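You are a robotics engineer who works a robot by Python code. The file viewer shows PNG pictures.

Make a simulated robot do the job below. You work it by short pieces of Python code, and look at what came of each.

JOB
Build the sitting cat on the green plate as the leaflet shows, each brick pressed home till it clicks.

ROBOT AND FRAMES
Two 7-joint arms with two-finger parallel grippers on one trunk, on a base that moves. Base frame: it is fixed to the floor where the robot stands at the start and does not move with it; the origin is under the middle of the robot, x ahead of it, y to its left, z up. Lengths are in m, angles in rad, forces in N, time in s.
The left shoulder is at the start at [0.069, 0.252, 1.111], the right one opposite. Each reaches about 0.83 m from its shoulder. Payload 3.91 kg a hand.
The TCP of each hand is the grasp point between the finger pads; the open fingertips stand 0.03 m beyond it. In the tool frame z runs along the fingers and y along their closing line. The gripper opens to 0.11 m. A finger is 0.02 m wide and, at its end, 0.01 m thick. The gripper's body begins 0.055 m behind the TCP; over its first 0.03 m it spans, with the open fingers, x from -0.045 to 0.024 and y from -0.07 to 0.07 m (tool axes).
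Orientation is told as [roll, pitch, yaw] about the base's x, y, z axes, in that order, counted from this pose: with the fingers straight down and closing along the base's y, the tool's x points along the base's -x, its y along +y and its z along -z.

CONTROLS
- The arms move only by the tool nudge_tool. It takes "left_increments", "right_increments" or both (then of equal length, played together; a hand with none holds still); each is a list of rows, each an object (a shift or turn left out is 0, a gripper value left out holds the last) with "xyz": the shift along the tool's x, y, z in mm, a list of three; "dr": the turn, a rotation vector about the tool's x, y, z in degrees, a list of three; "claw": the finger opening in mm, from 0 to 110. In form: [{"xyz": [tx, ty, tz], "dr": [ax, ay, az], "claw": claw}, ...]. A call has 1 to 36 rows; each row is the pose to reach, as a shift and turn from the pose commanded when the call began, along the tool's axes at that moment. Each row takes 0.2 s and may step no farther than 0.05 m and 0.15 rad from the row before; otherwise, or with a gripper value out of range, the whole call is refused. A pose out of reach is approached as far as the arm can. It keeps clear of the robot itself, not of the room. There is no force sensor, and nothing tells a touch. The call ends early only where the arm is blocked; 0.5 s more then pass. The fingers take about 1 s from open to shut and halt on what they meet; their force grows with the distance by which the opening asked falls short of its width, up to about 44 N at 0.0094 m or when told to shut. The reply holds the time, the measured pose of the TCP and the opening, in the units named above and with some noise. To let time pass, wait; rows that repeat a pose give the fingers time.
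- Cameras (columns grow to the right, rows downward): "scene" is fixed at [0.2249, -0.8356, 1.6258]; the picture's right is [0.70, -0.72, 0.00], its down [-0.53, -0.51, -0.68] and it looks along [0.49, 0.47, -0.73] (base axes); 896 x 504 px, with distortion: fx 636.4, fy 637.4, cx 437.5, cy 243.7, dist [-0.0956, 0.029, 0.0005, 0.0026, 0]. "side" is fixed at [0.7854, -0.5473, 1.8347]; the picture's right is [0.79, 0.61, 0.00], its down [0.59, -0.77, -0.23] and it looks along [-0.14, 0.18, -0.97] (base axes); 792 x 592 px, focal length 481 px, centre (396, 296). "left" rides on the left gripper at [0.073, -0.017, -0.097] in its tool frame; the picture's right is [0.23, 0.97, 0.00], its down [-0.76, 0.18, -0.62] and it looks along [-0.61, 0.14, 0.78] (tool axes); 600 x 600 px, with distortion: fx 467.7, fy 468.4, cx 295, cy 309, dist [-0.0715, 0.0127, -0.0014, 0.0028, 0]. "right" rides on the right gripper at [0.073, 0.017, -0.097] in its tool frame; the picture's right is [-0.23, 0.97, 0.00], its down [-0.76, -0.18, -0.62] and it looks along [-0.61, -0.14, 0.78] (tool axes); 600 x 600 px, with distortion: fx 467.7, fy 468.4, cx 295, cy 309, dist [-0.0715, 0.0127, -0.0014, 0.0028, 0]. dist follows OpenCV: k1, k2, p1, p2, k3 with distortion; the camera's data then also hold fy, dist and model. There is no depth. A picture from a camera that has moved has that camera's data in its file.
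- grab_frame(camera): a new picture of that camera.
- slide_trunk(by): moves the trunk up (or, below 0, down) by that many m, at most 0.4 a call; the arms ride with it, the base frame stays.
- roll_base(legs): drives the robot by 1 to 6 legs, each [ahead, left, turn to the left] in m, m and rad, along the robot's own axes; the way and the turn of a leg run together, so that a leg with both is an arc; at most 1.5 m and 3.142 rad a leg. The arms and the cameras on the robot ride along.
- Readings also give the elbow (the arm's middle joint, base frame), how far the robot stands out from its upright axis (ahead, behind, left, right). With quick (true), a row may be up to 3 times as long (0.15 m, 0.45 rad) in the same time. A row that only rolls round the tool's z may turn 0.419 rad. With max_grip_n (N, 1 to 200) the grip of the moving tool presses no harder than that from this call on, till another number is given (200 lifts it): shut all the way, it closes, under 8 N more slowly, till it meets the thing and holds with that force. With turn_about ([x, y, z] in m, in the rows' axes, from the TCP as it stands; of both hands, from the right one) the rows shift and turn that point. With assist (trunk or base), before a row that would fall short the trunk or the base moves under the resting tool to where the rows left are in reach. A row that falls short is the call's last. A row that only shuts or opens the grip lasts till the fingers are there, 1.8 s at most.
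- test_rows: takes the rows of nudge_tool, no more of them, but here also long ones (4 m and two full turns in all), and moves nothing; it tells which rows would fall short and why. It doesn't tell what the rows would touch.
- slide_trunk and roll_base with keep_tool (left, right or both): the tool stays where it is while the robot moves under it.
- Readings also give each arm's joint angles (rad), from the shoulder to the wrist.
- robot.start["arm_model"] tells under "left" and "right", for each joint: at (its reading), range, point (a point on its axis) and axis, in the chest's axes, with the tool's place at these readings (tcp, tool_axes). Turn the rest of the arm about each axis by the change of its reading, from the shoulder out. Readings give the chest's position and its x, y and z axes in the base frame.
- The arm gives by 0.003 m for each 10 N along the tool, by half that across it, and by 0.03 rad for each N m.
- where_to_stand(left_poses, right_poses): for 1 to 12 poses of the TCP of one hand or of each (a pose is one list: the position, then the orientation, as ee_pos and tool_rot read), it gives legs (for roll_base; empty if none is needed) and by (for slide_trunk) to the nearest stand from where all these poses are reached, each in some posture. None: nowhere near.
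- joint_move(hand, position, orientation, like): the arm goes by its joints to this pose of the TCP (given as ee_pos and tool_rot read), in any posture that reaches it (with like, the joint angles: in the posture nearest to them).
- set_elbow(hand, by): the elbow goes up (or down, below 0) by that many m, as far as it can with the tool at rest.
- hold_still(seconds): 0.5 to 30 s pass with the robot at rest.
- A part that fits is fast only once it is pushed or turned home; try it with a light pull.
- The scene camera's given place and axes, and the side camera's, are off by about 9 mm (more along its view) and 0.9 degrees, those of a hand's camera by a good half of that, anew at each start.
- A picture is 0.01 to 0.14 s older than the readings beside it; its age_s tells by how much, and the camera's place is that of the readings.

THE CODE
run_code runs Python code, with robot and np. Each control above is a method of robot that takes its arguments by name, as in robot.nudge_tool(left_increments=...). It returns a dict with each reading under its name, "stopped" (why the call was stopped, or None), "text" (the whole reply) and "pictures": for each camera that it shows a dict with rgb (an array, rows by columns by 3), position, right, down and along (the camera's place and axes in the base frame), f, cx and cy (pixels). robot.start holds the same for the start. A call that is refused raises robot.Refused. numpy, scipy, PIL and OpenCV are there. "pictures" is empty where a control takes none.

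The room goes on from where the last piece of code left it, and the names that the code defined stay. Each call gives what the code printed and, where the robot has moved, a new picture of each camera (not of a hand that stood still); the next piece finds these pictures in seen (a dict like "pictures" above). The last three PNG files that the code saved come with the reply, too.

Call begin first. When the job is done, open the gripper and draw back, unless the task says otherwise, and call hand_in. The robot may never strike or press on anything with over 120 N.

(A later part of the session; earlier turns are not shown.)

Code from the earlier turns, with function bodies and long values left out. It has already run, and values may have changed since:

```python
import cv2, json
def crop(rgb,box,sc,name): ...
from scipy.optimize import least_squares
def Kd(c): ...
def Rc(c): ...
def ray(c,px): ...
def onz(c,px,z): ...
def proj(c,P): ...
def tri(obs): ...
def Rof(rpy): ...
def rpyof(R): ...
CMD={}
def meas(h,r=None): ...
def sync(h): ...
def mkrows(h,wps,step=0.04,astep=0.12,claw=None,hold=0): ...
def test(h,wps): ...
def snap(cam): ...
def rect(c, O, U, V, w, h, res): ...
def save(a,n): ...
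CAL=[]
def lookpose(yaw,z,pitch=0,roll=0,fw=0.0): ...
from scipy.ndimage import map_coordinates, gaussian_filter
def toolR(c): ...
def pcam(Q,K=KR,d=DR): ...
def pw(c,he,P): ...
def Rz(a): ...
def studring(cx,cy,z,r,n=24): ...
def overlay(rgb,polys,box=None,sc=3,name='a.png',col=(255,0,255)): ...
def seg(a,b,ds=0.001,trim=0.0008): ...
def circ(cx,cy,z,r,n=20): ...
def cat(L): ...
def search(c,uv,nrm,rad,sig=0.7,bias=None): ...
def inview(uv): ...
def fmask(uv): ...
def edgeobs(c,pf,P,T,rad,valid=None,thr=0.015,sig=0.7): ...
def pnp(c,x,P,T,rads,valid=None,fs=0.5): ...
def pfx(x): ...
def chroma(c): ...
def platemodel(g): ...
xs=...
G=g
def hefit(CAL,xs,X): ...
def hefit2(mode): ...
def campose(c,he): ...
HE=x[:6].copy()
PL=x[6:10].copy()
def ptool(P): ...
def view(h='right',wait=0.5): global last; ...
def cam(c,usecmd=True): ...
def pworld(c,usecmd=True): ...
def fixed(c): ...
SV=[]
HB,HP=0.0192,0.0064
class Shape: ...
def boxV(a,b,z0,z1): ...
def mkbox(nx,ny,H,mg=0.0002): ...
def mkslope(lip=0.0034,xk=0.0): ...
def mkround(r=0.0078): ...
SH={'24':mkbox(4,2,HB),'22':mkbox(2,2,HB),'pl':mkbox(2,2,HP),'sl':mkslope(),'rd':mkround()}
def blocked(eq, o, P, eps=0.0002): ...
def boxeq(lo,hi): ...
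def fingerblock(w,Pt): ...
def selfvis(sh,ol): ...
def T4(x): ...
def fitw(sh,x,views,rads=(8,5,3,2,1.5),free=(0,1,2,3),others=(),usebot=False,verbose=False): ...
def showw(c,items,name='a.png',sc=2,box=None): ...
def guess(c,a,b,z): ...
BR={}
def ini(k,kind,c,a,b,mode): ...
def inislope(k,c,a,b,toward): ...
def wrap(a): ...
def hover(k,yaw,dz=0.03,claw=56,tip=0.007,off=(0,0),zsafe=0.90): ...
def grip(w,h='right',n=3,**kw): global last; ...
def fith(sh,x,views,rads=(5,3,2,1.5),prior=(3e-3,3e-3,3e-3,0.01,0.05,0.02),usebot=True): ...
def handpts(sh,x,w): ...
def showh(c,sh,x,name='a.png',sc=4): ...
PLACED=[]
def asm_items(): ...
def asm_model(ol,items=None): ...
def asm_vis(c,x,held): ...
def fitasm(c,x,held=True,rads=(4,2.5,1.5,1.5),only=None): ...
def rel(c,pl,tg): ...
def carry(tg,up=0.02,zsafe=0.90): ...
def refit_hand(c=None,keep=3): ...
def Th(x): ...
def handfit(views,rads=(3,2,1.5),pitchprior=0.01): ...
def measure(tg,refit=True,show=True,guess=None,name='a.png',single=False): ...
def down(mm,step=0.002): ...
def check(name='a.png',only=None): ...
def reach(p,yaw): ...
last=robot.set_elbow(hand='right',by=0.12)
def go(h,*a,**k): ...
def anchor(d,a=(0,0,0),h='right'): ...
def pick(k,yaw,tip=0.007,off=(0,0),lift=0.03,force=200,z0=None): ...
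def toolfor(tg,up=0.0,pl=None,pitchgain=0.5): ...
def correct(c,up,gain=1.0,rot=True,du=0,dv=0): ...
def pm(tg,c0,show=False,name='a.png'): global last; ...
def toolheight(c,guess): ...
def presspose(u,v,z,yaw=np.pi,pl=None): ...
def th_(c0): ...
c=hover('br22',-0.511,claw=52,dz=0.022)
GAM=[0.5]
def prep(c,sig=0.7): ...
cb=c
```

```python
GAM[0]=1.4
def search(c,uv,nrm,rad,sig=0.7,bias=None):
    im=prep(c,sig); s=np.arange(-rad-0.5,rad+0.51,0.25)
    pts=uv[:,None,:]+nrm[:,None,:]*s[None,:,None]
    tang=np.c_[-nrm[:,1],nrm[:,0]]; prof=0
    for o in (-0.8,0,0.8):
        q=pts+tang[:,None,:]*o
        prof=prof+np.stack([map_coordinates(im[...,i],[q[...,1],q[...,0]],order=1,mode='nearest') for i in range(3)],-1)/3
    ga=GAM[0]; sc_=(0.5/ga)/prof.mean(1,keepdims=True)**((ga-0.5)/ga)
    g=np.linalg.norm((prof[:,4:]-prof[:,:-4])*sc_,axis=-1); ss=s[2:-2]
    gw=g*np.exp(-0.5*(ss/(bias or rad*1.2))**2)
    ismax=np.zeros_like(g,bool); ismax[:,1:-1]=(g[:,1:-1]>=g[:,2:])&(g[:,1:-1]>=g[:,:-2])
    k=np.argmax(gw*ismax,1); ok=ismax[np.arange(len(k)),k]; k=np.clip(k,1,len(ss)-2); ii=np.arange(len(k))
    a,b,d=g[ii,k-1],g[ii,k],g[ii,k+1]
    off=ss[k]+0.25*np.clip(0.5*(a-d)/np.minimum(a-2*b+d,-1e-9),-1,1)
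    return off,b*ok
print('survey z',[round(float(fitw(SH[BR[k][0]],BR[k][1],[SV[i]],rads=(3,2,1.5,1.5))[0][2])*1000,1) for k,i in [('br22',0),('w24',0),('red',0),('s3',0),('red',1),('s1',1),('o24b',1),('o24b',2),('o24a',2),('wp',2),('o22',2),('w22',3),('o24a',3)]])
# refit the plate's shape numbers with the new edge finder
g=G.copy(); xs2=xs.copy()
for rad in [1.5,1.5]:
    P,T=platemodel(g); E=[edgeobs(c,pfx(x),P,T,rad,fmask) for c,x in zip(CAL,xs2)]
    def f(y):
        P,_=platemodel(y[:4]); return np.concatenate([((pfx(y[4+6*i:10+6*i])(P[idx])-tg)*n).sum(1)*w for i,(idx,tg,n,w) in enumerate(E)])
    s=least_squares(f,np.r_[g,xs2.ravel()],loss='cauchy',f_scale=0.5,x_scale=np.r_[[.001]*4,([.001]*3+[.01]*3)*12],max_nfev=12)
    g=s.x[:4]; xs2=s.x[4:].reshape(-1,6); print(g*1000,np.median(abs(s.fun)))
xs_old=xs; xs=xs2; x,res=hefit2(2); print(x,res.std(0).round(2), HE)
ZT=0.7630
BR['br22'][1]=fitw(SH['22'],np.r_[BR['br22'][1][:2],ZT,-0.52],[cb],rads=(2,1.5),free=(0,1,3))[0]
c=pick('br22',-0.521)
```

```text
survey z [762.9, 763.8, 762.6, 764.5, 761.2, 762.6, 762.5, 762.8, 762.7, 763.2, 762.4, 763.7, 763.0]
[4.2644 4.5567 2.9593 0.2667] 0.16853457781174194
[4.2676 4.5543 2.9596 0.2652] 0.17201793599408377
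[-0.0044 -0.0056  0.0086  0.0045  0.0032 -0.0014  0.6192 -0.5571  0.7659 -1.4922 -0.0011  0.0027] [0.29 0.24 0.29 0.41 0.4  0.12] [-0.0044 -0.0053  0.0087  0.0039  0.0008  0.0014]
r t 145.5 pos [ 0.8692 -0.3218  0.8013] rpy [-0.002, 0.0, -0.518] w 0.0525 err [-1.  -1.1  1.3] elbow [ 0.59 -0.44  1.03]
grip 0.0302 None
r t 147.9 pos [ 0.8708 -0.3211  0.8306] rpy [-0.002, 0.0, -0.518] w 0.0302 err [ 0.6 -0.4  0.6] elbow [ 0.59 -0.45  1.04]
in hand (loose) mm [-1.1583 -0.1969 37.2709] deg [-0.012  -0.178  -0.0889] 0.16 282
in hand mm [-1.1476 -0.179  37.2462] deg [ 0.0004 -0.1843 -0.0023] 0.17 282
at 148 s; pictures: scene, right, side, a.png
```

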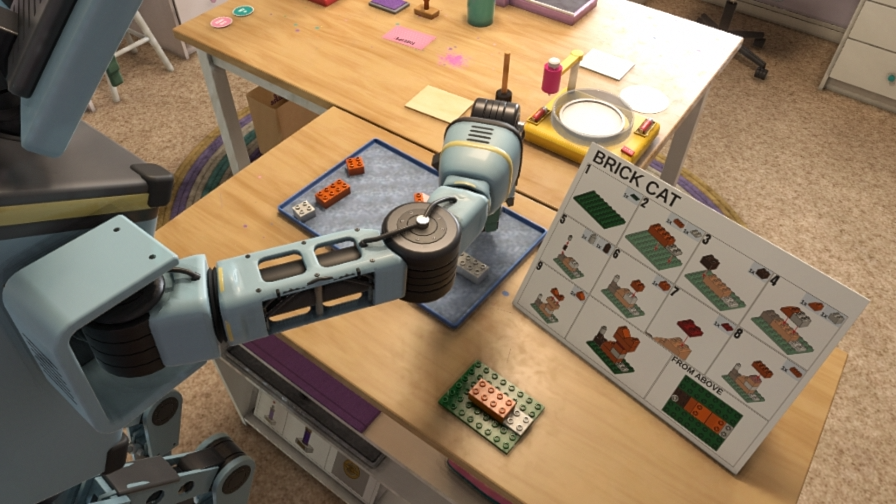

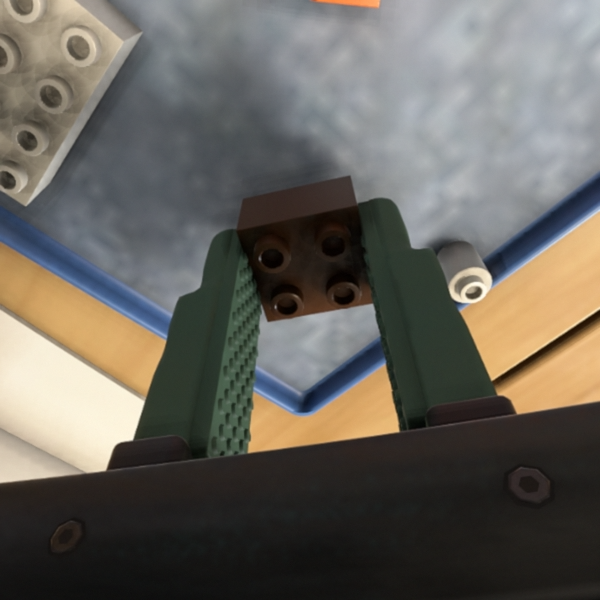

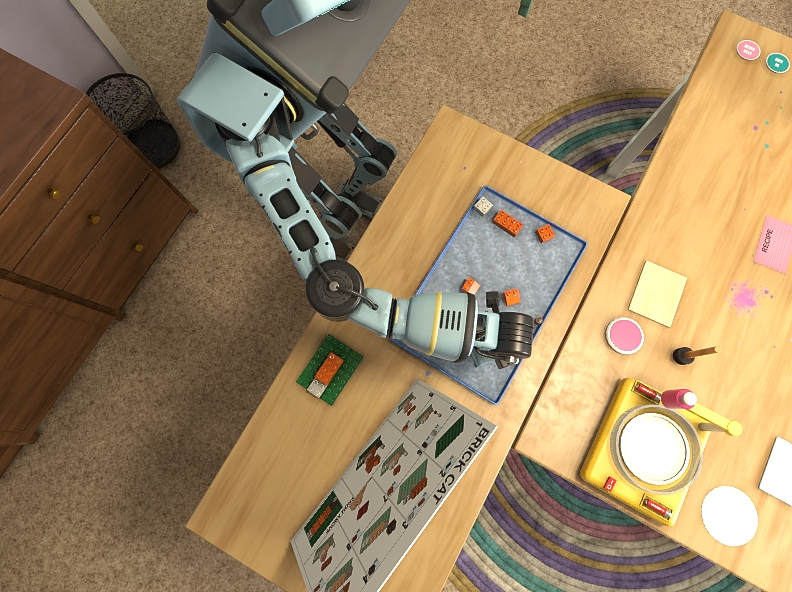

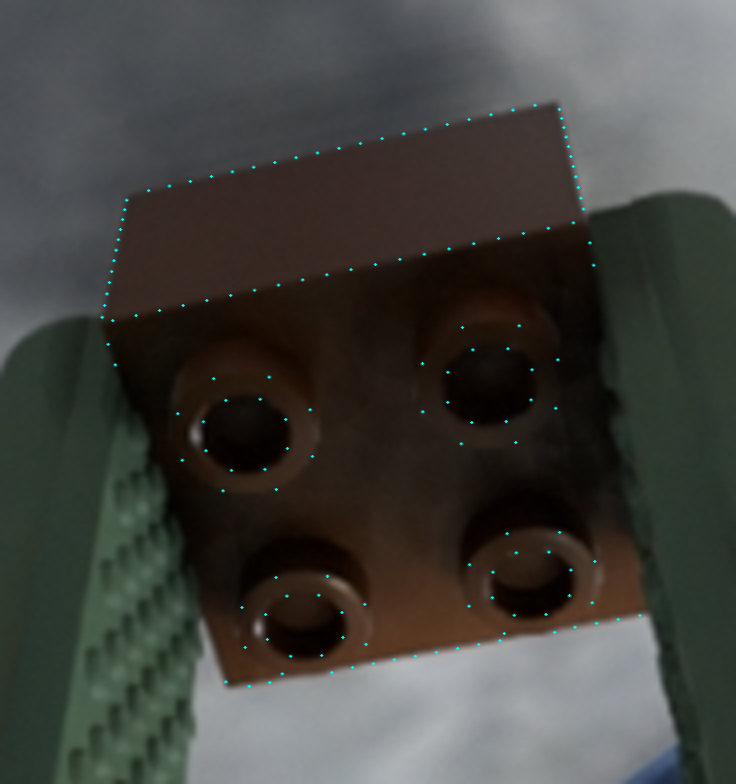

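```python
TG=np.array([-0.048,0,0,np.pi])
carry(TG+[-0.002,0,0,0],0.026); c=measure(TG,show=False)
correct(c,0.008,gain=0.8,du=-1.5,rot=False); c=measure(TG,show=False)
correct(c,0.006,gain=0.8,du=-0.1,rot=True); c=measure(TG)
```

```text
r t 155.3 pos [ 0.615  -0.5089  0.8297] rpy [0.002, 0.002, 1.639] w 0.0302 err [-1.  -0.8  0.7] elbow [ 0.34 -0.64  1.07]
  hand mm [-1.11 -0.21 37.24] deg [ 0.   -0.09 -0.16] 0.19 543
  plate-PL mm [-0.14 -0.18 -0.16] deg 0.09 0.37 1007 | brick off target (u,v,z) mm [-1.98  0.14 26.16] deg [-0.2  -0.22 -0.52]
r t 157.0 pos [ 0.6165 -0.5097  0.8119] rpy [0.004, 0.002, 1.637] w 0.0302 err [ 0.6 -1.2  1.1] elbow [ 0.34 -0.64  1.06]
  hand mm [-1.09 -0.22 37.23] deg [ 0.   -0.07 -0.22] 0.22 773
  plate-PL mm [-0.85 -0.15 -0.26] deg 0.18 0.38 931 | brick off target (u,v,z) mm [-1.54  0.78  8.12] deg [-0.26 -0.17 -0.58]
r t 158.0 pos [ 0.6159 -0.5102  0.8087] rpy [-0.006, -0.002, 1.649] w 0.0302 err [ 0.5 -0.4 -0. ] elbow [ 0.34 -0.64  1.06]
  hand mm [-1.09 -0.22 37.23] deg [ 0.   -0.07 -0.27] 0.24 1004
  plate-PL mm [-0.42 -0.52 -0.4 ] deg 0.16 0.38 922 | brick off target (u,v,z) mm [-0.95  0.02  6.14] deg [ 0.29  0.15 -0.16]
at 159 s; pictures: scene, right, side, a.png
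```

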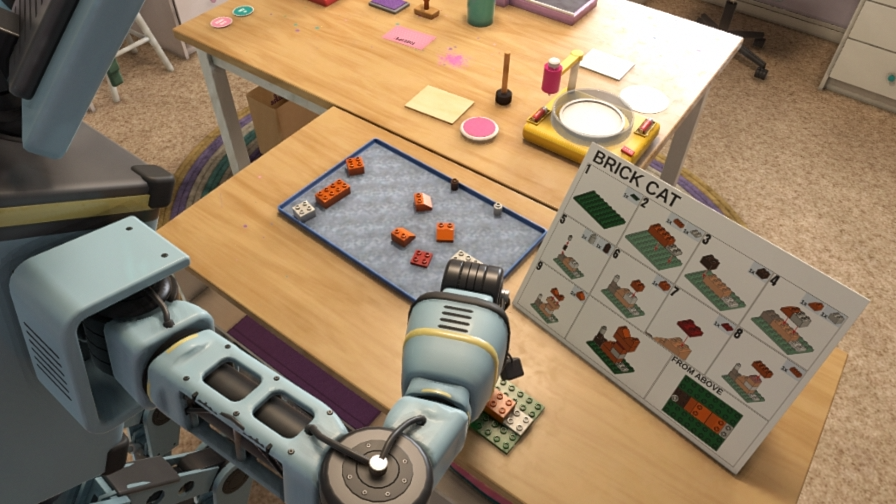

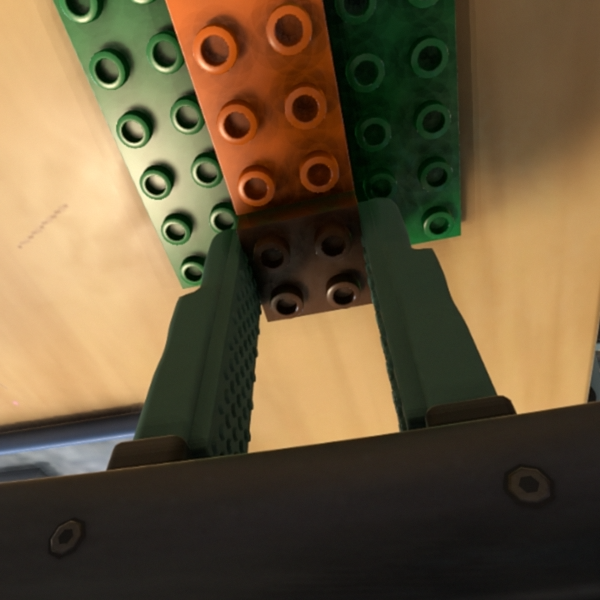

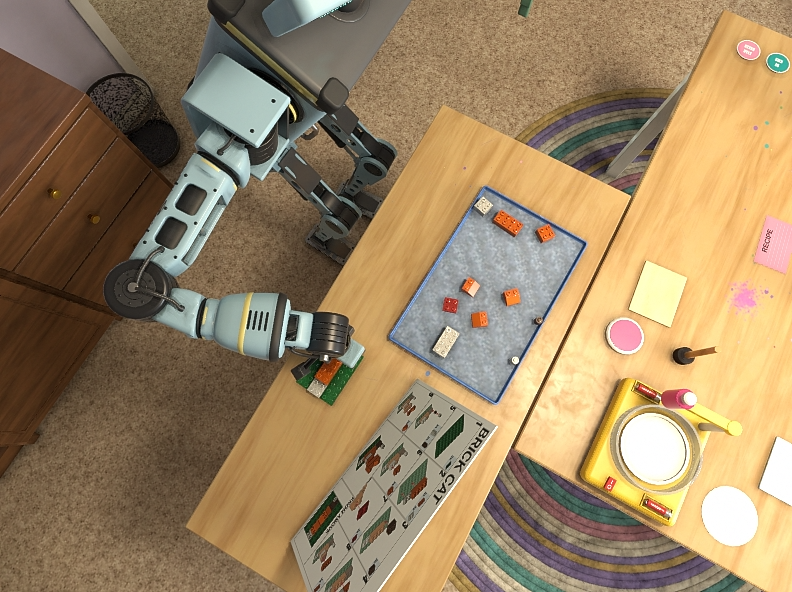

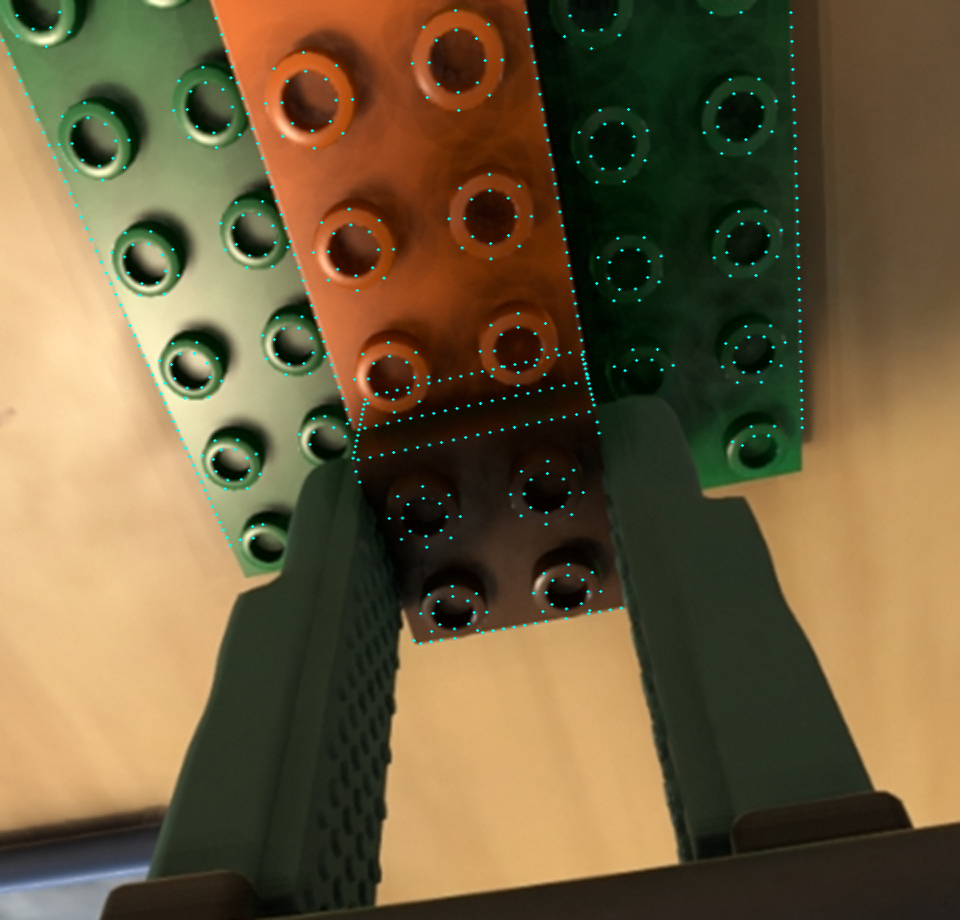

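```python
def pm(tg,c0,show=False,name='a.png',refit=False):
    global last
    last=robot.hold_still(seconds=0.5)
    e=meas('right')[0]-CMD['right'][0]; e0=c0['p']-c0['cmd'][0]
    g=c0['pl'].copy(); dz=(e-e0)[2]
    g[2]-=dz
    return measure(tg,guess=g,single=True,show=show,name=name,refit=refit)
correct(c,0.0052,gain=0.9,rot=False); c=measure(TG,show=False,refit=False)
correct(c,0.0025,gain=0.7,rot=False); c=measure(TG,show=False,refit=False)
if np.abs(c['d'][:2]).max()<0.5:
    for d in (3,3,3,2):
        down(d); c=pm(TG,c)
    c=pm(TG,c,show=True,refit=True)
```

```text
r t 159.0 pos [ 0.6146 -0.5105  0.8088] rpy [-0.004, -0.002, 1.649] w 0.0302 err [-0.8  0.1  1. ] elbow [ 0.34 -0.64  1.06]
  plate-PL mm [-0.41 -0.63 -0.31] deg 0.24 0.4 878 | brick off target (u,v,z) mm [-0.25  0.07  5.11] deg [ 0.28  0.21 -0.18]
r t 160.2 pos [ 0.6152 -0.5122  0.8072] rpy [-0.006, -0.002, 1.648] w 0.0302 err [-0.2 -1.4  2.1] elbow [ 0.34 -0.64  1.06]
  plate-PL mm [-0.7   0.67 -0.82] deg 0.15 0.45 585 | brick off target (u,v,z) mm [1.31 0.08 3.  ] deg [ 0.21  0.1  -0.1 ]
at 161 s; pictures: scene, right, side
```

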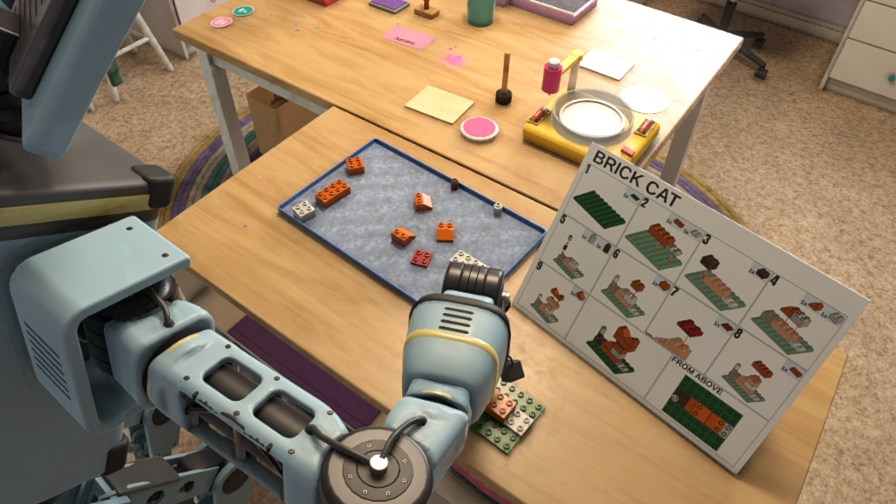

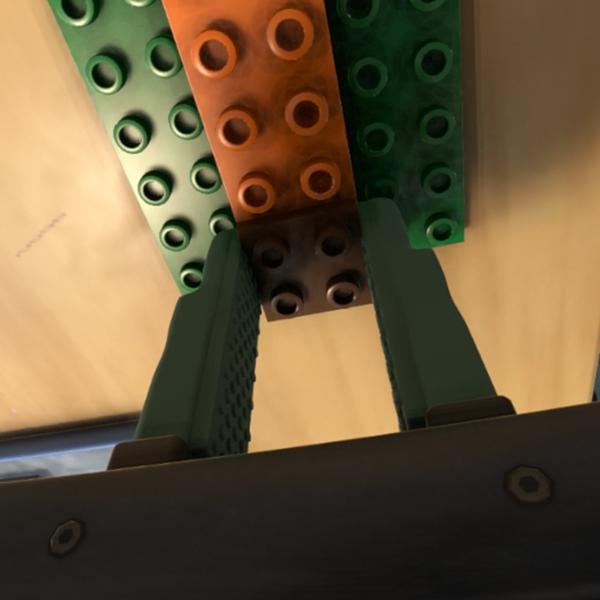

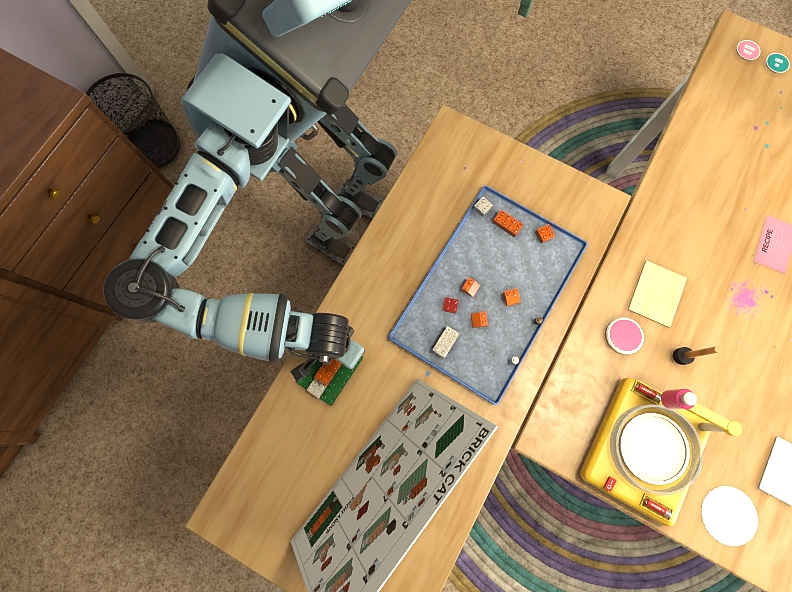

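```python
_fitasm=fitasm
def fitasm(c,x,held=True,rads=(2.5,1.5,1.5),only=None):
    x=np.array(x,float); pf=pworld(c); P,T,K,N=asm_vis(c,x,held)
    if only is not None: m=np.isin(N,only); P,T=P[m],T[m]
    im=prep(c); ga=GAM[0]
    sm=im**(0.5/ga); gx=cv2.Sobel(sm,cv2.CV_32F,1,0,ksize=3)/8; gy=cv2.Sobel(sm,cv2.CV_32F,0,1,ksize=3)/8
    R,t=T4(x); Pw=P@R.T+t; uv=pf(Pw); tt=pf(Pw+T@R.T*1e-4)-uv; tt/=np.linalg.norm(tt,axis=1,keepdims=True)+1e-12; nn=np.c_[tt[:,1],-tt[:,0]]
    J=np.stack([(pf(Pw+d*1e-3)-uv) for d in np.eye(3)],-1)
    best=[]
    gr=np.arange(-2,2.01,0.4)
    for dz in np.arange(-3,3.01,0.6):
        D=np.array([(a,b,dz) for a in gr for b in gr]); q=uv[None]+np.einsum('nij,mj->mni',J,D)
        qx=q[...,0].astype('f4'); qy=q[...,1].astype('f4')
        g=cv2.remap(gx,qx,qy,cv2.INTER_LINEAR)*nn[None,:,0:1]+cv2.remap(gy,qx,qy,cv2.INTER_LINEAR)*nn[None,:,1:2]
        scv=np.minimum(np.linalg.norm(g,axis=-1),0.06).mean(1); k=scv.argmax(); best.append((scv[k],D[k]))
    d=max(best,key=lambda a:a[0])[1]; x[:3]+=d/1000
    return _fitasm(c,x,held,rads,only)
c=measure(TG,refit=False)
```

```text
plate-PL mm [-0.6  -1.18 -0.63] deg 0.19 0.42 867 | brick off target (u,v,z) mm [-0.54  0.16  2.81] deg [ 0.21  0.1  -0.14]
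at 161 s; pictures: scene, side, a.png
```

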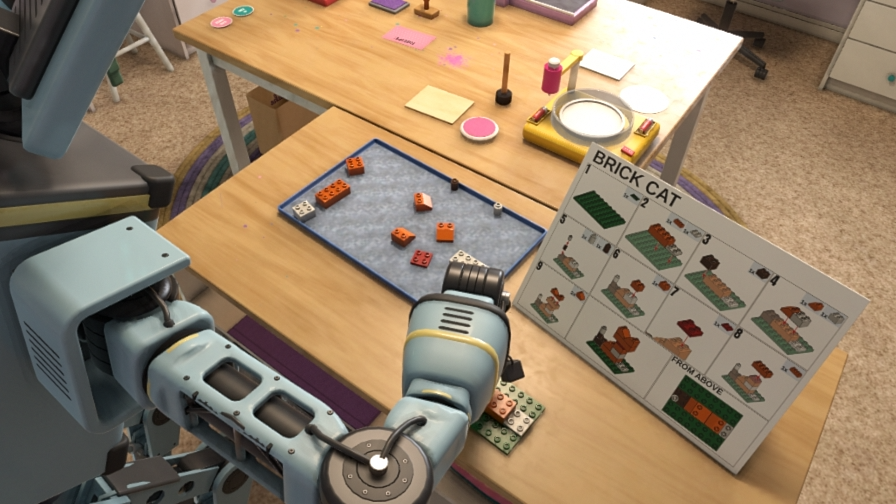

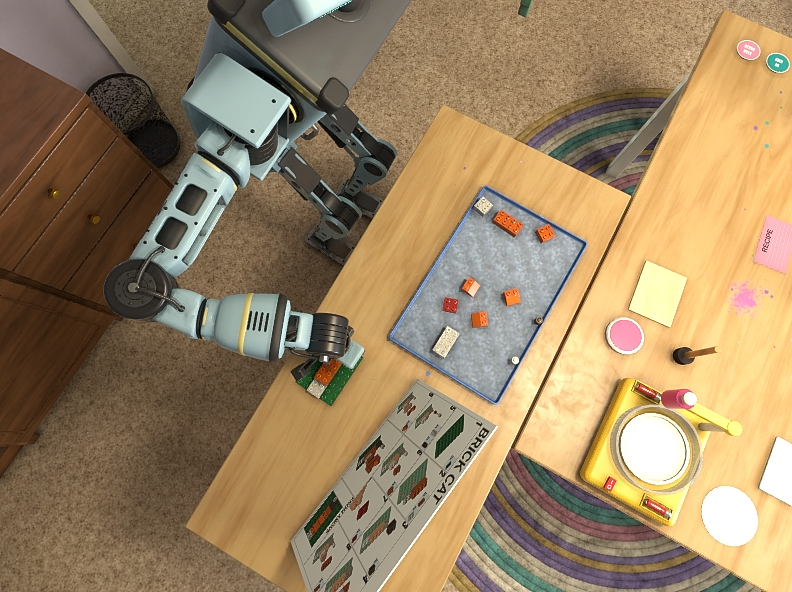

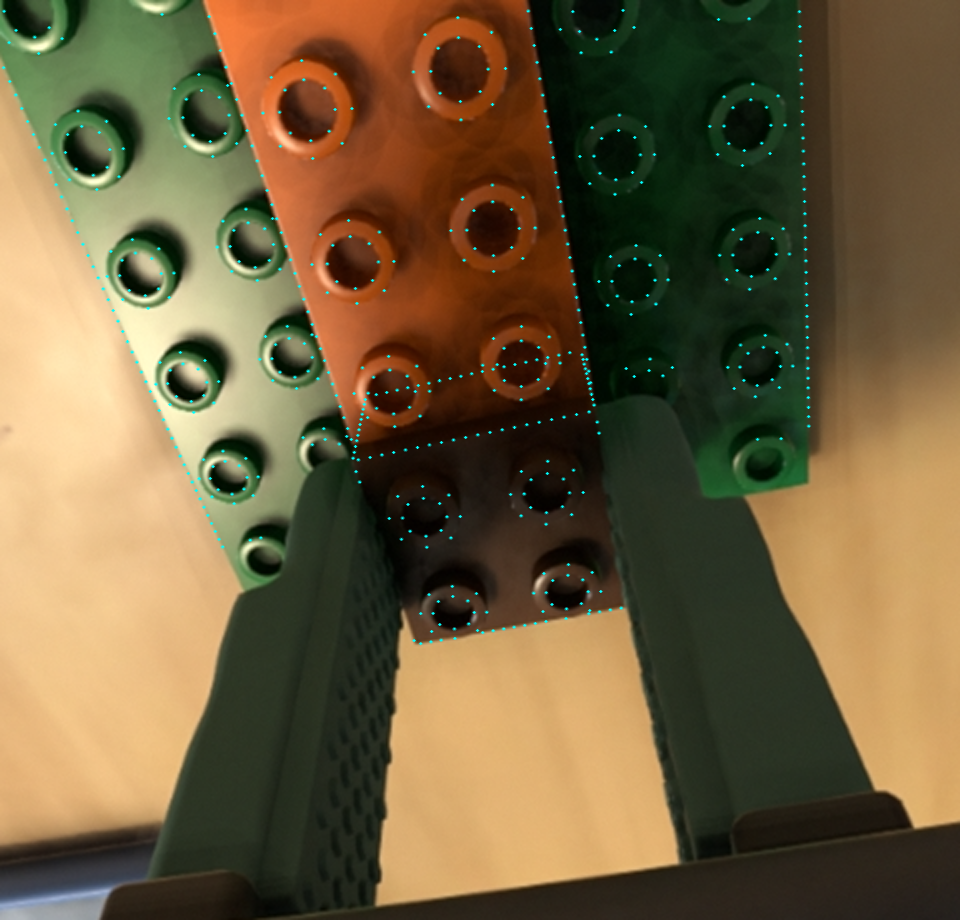

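```python
for d in (3,3,3,3):
    down(d); c=pm(TG,c)
c=pm(TG,c,show=True,refit=True)
```

```text
r t 161.8 pos [ 0.6149 -0.5118  0.8061] rpy [-0.006, -0.002, 1.648] w 0.0302 err [-0.5 -1.   4. ] elbow [ 0.34 -0.64  1.06]
  plate-PL mm [-0.58 -1.16 -3.05] deg 0.19 0.41 864 | brick off target (u,v,z) mm [-0.56  0.17  2.24] deg [ 0.26  0.17 -0.14]
r t 163.5 pos [ 0.6156 -0.5105  0.8041] rpy [-0.006, 0.0, 1.648] w 0.0302 err [0.2 0.3 5. ] elbow [ 0.34 -0.64  1.06]
  plate-PL mm [-0.57 -1.23 -4.32] deg 0.19 0.41 851 | brick off target (u,v,z) mm [-0.53  0.17  0.5 ] deg [ 0.27  0.   -0.15]
r t 165.2 pos [ 0.6141 -0.5109  0.8031] rpy [-0.006, 0.0, 1.648] w 0.0302 err [-1.3 -0.1  7. ] elbow [ 0.34 -0.64  1.06]
  plate-PL mm [-0.58 -1.23 -6.08] deg 0.18 0.41 837 | brick off target (u,v,z) mm [-0.57  0.21 -0.74] deg [ 0.32  0.08 -0.15]
r t 166.9 pos [ 0.6141 -0.5108  0.8031] rpy [-0.006, 0.0, 1.648] w 0.0302 err [-1.3  0.  10. ] elbow [ 0.34 -0.64  1.06]
  plate-PL mm [-0.58 -1.22 -9.1 ] deg 0.17 0.4 837 | brick off target (u,v,z) mm [-0.57  0.21 -0.72] deg [ 0.33  0.08 -0.15]
  hand mm [ 0.69  0.05 35.  ] deg [ 0.    0.22 -0.  ] 0.31 235
  plate-PL mm [-0.58 -1.22 -9.1 ] deg 0.17 0.4 836 | brick off target (u,v,z) mm [ 1.23 -0.06  1.52] deg [ 0.33 -0.21  0.1 ]
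at 169 s; pictures: scene, right, side, a.png
```

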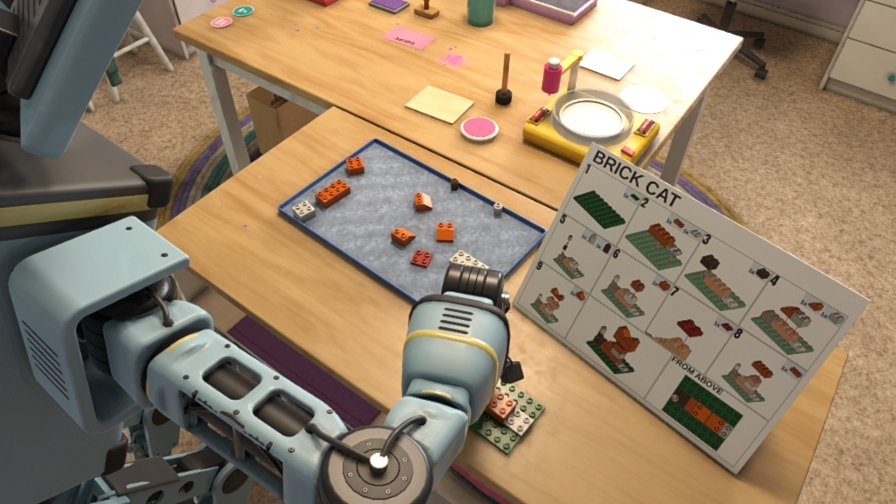

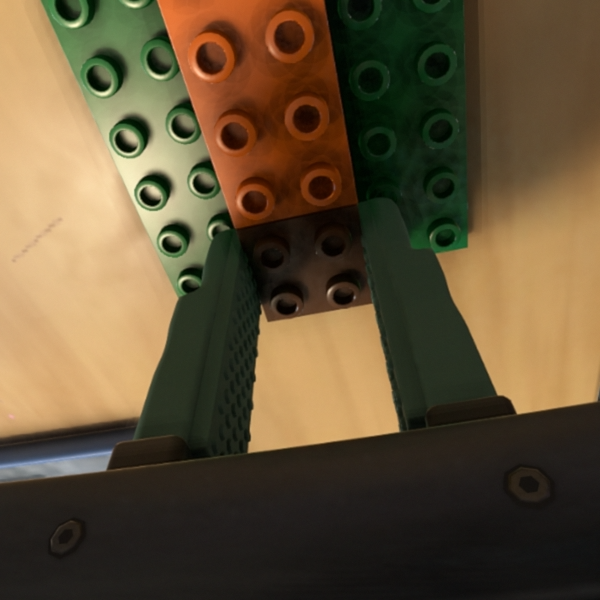

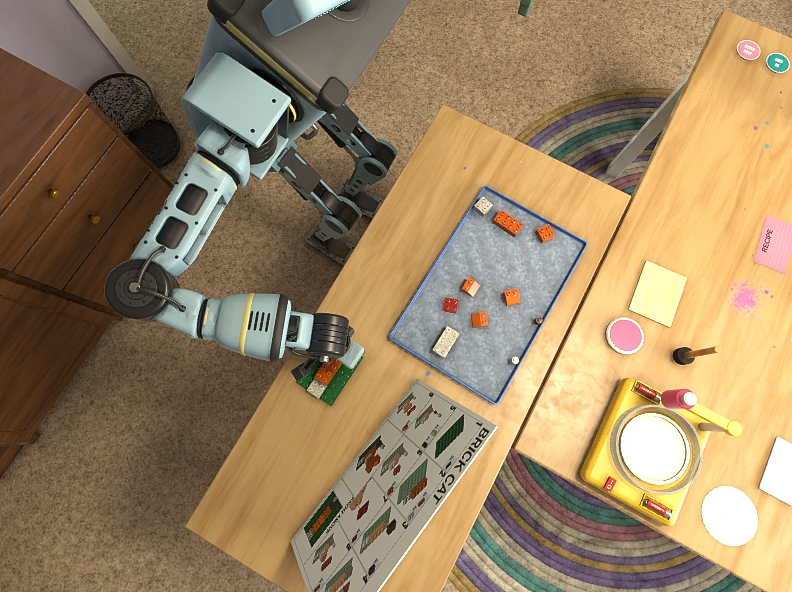

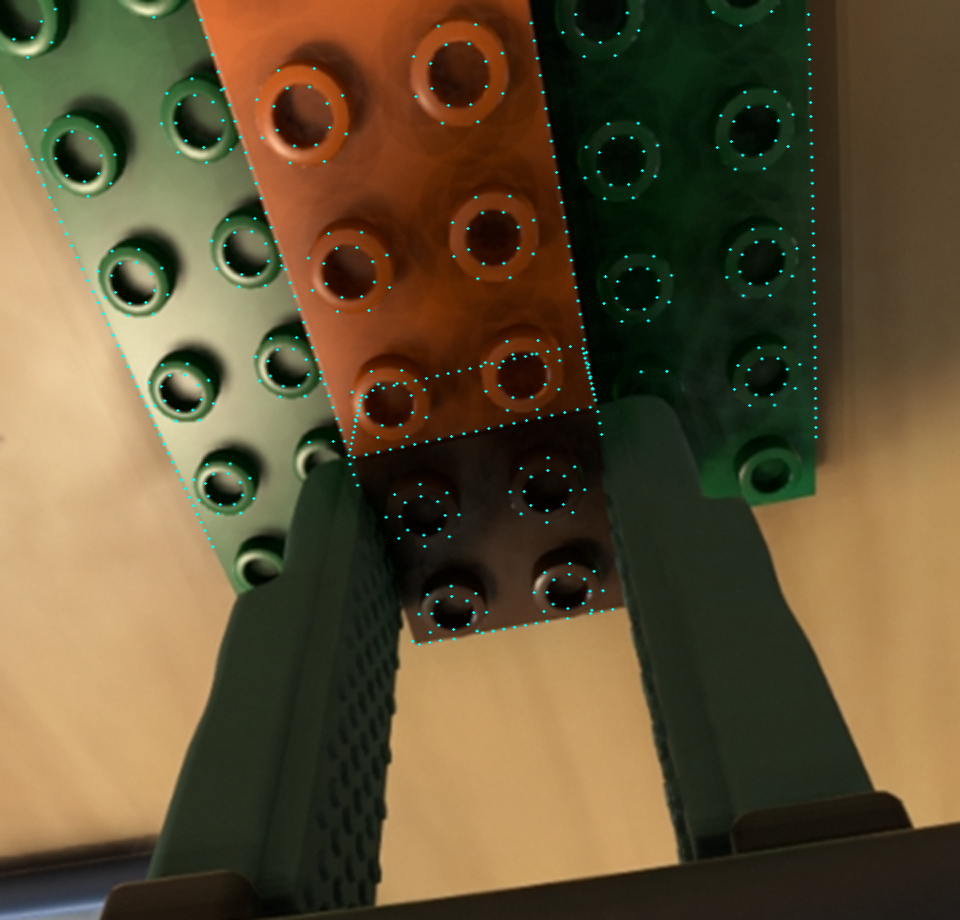

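```python
def release(c,w=46,up=0.04):
    defl=(PL[2]-c['pl'][2])*1000
    down(-(defl-0.3)); grip(w)
    go('right',CMD['right'][0]+[0,0,up],step=0.01)
release(c); PLACED.append(('br22','22',TG.copy()))
c=check('b.png'); PL[[0,1,3]]=c['pl'][[0,1,3]]
BR['s1'][1]=np.array([0.7577,-0.2175,ZT,0.088])
c=hover('s1',0.088,claw=52,dz=0.022)
```

```text
r t 170.2 pos [ 0.6143 -0.5108  0.8031] rpy [-0.006, 0.0, 1.648] w 0.0302 err [-1.1  0.   1.2] elbow [ 0.34 -0.64  1.07]
grip 0.0462 None
r t 172.6 pos [ 0.6155 -0.5112  0.8428] rpy [-0.006, 0.0, 1.649] w 0.0462 err [ 0.1 -0.4  0.9] elbow [ 0.34 -0.64  1.07]
  plate-PL mm [-0.05 -0.81 -0.6 ] deg 0.19 0.31 705
   o24b dz only -0.04 0.34 330 | free [ 0.27 -0.1   0.69] -0.02 0.21
   wp not seen
   br22 dz only -0.03 0.35 284 | free [ 0.9  -0.08  1.51] -0.15 0.28
r t 178.6 pos [ 0.7564 -0.2192  0.8223] rpy [-0.005, -0.009, 0.084] w 0.0523 err [-1.3 -1.7  0.3] elbow [ 0.58 -0.47  1.02]
s1 fit [ 0.7595 -0.2183  0.763   0.0846] 0.26 302 free z [ 0.7593 -0.2182  0.7635  0.0866] 0.25
at 179 s; pictures: scene, right, side, b.png, a.png
```

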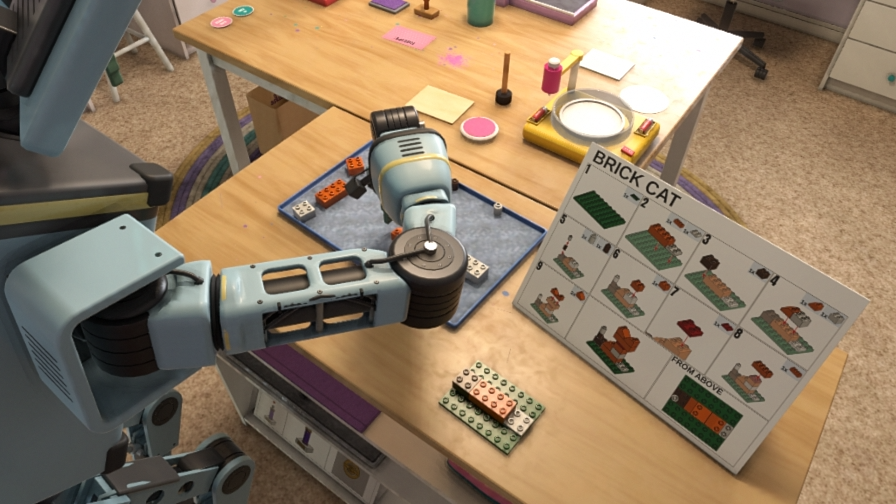

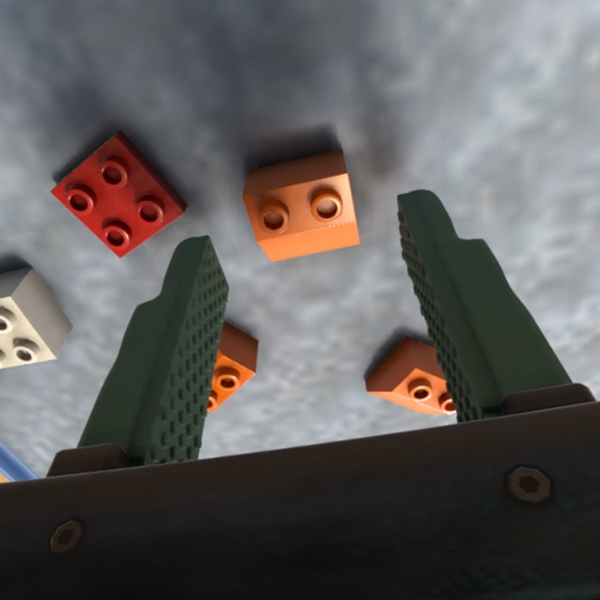

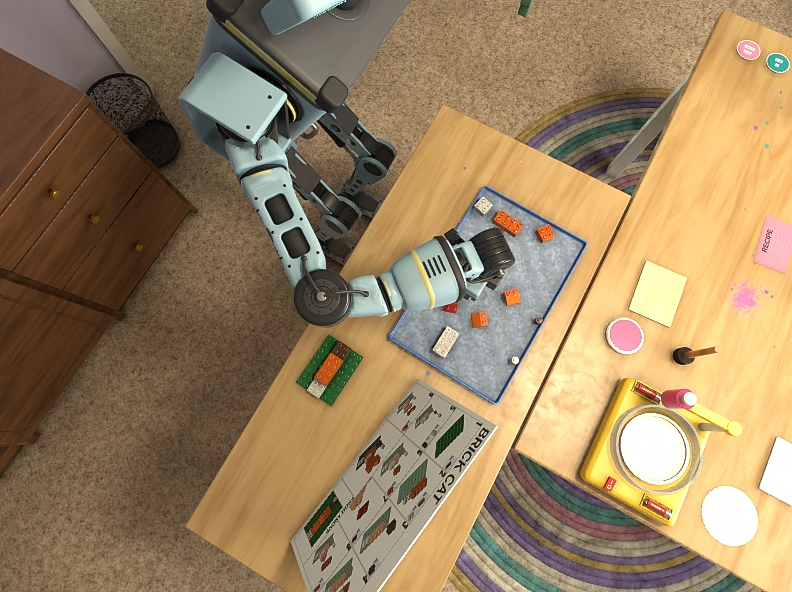

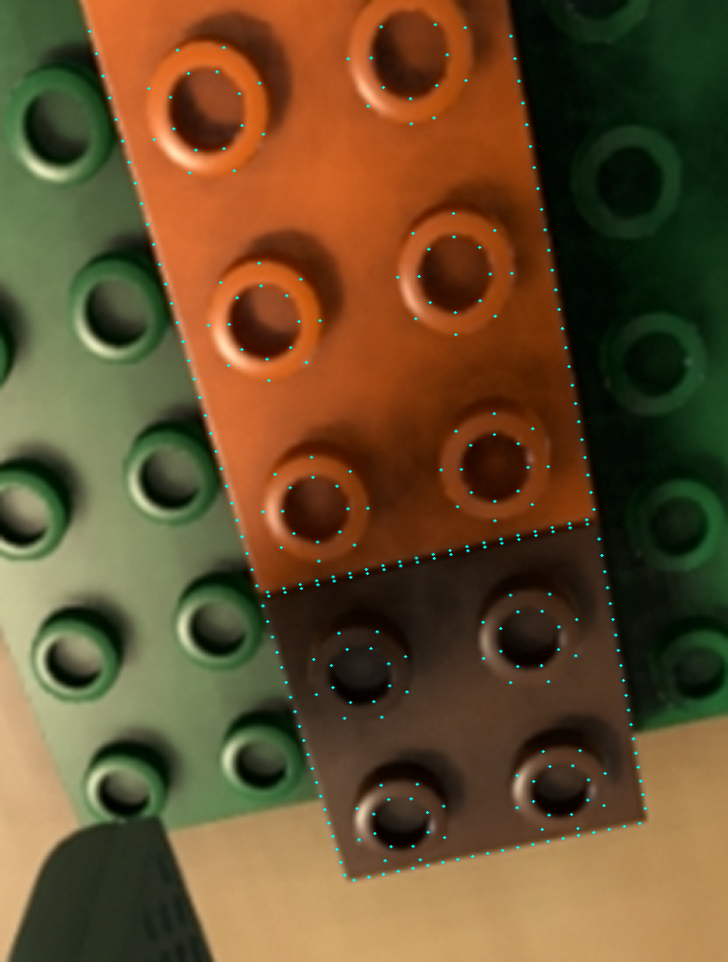

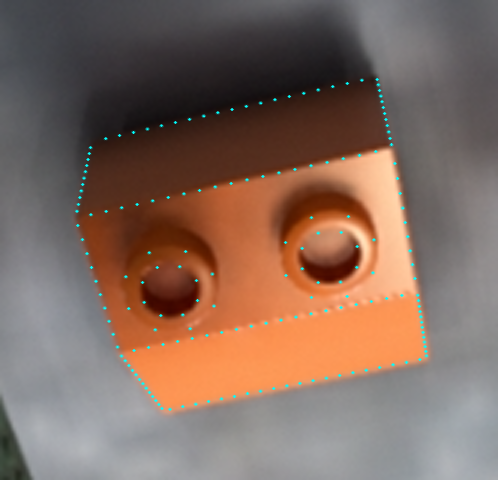

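```python
grip(45)
c=pick('s1',0.0855,tip=0.006)
TG=np.array([-0.016,0,HB,np.pi])
print(rpyof(toolfor(TG)[1]))
```

```text
grip 0.0452 None
r t 181.1 pos [ 0.7585 -0.2187  0.7986] rpy [-0.005, -0.009, 0.084] w 0.0452 err [-1.  -0.4 -0.4] elbow [ 0.57 -0.47  1.01]
grip 0.0301 None
r t 183.3 pos [ 0.7599 -0.2185  0.8296] rpy [-0.005, -0.009, 0.084] w 0.0301 err [ 0.4 -0.2  0.6] elbow [ 0.57 -0.47  1.02]
in hand (loose) mm [ 0.7907 -0.1261 35.4134] deg [ 0.093  -0.2445 -0.1274] 0.24 276
in hand mm [ 0.7851 -0.1246 35.4213] deg [ 0.0006 -0.2732 -0.0023] 0.24 276
[0.     0.0024 1.6466]
at 184 s; pictures: scene, right, side, a.png
```

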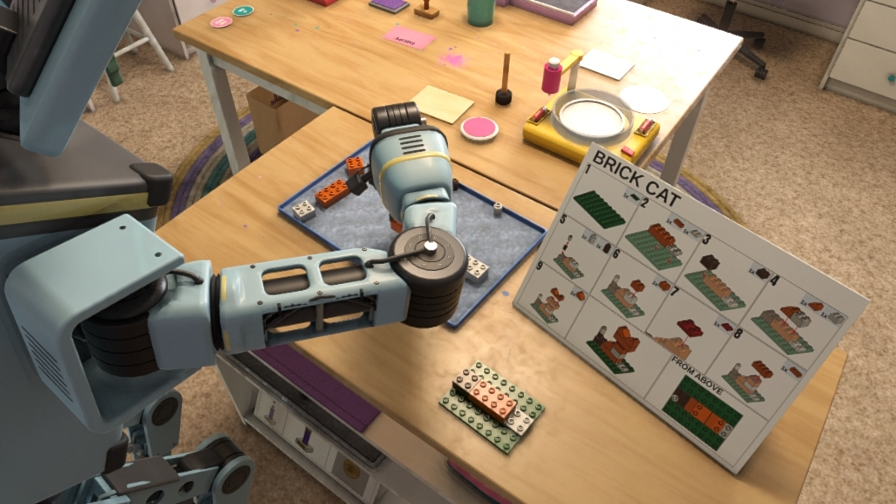

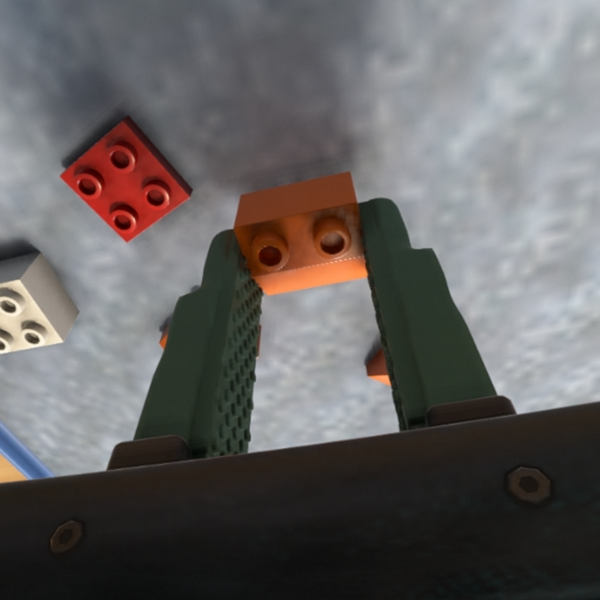

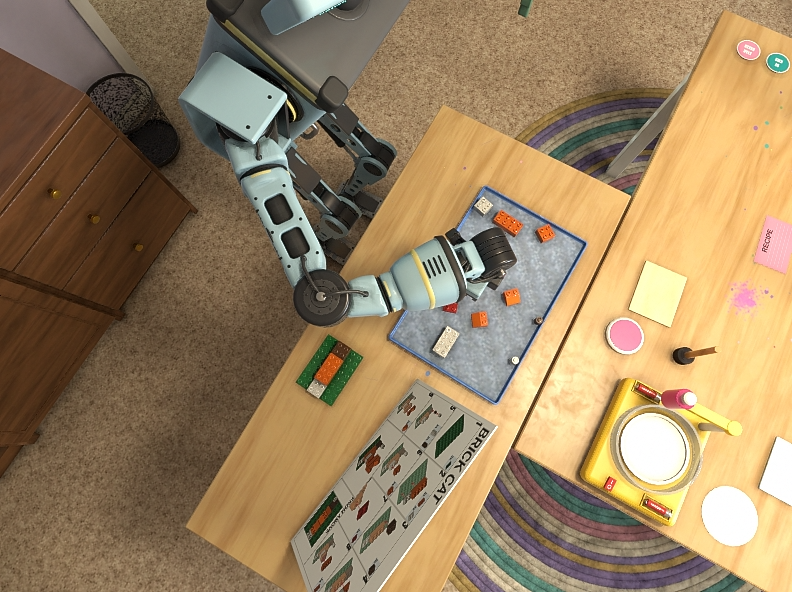

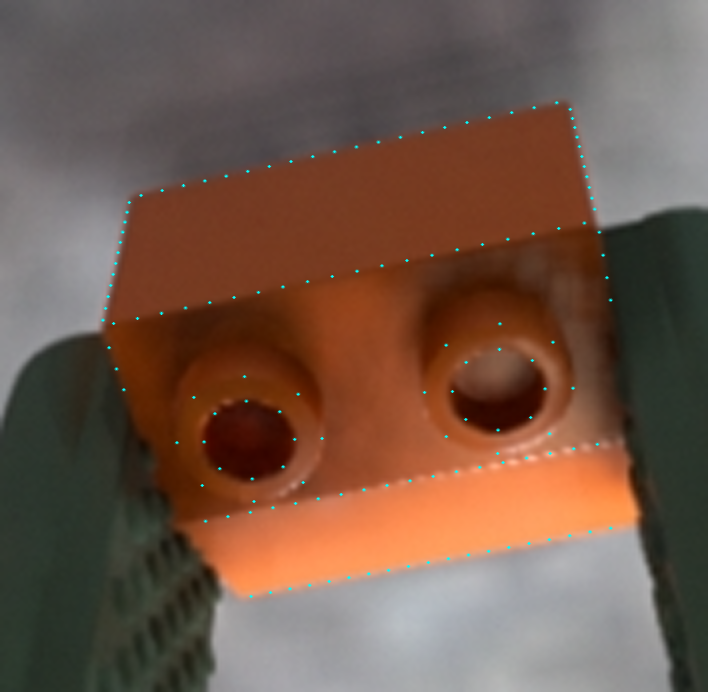

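```python
carry(TG,0.014); c=measure(TG,show=False)
correct(c,0.0075,gain=0.8); c=measure(TG,show=False,refit=False)
correct(c,0.0055,gain=0.7,rot=False); c=measure(TG,refit=False)
```

```text
r t 189.5 pos [ 0.6184 -0.5401  0.8353] rpy [0.0, 0.006, 1.642] w 0.0301 err [0.1 0.8 1. ] elbow [ 0.33 -0.64  1.07]
  hand mm [ 0.92 -0.09 35.17] deg [ 0.   -0.19 -0.01] 0.27 544
  plate-PL mm [-0.72 -0.97  0.27] deg 0.02 0.36 1177 | brick off target (u,v,z) mm [-0.63  0.69 13.99] deg [-0.11 -0.19 -0.31]
r t 190.9 pos [ 0.6168 -0.5421  0.8283] rpy [0.001, 0.006, 1.65] w 0.0301 err [-1.  -0.6  0.4] elbow [ 0.33 -0.64  1.07]
  plate-PL mm [-0.3  -0.76 -0.15] deg -0.03 0.36 1226 | brick off target (u,v,z) mm [ 0.1  -0.26  7.93] deg [ 0.01 -0.18  0.18]
r t 191.9 pos [ 0.6175 -0.5409  0.8264] rpy [0.001, 0.006, 1.65] w 0.0301 err [-0.4  0.5  1. ] elbow [ 0.33 -0.64  1.07]
  plate-PL mm [-0.28 -0.84 -0.56] deg 0.03 0.35 1215 | brick off target (u,v,z) mm [ 0.01 -0.15  5.91] deg [-0.11 -0.29  0.19]
at 192 s; pictures: scene, right, side, a.png
```

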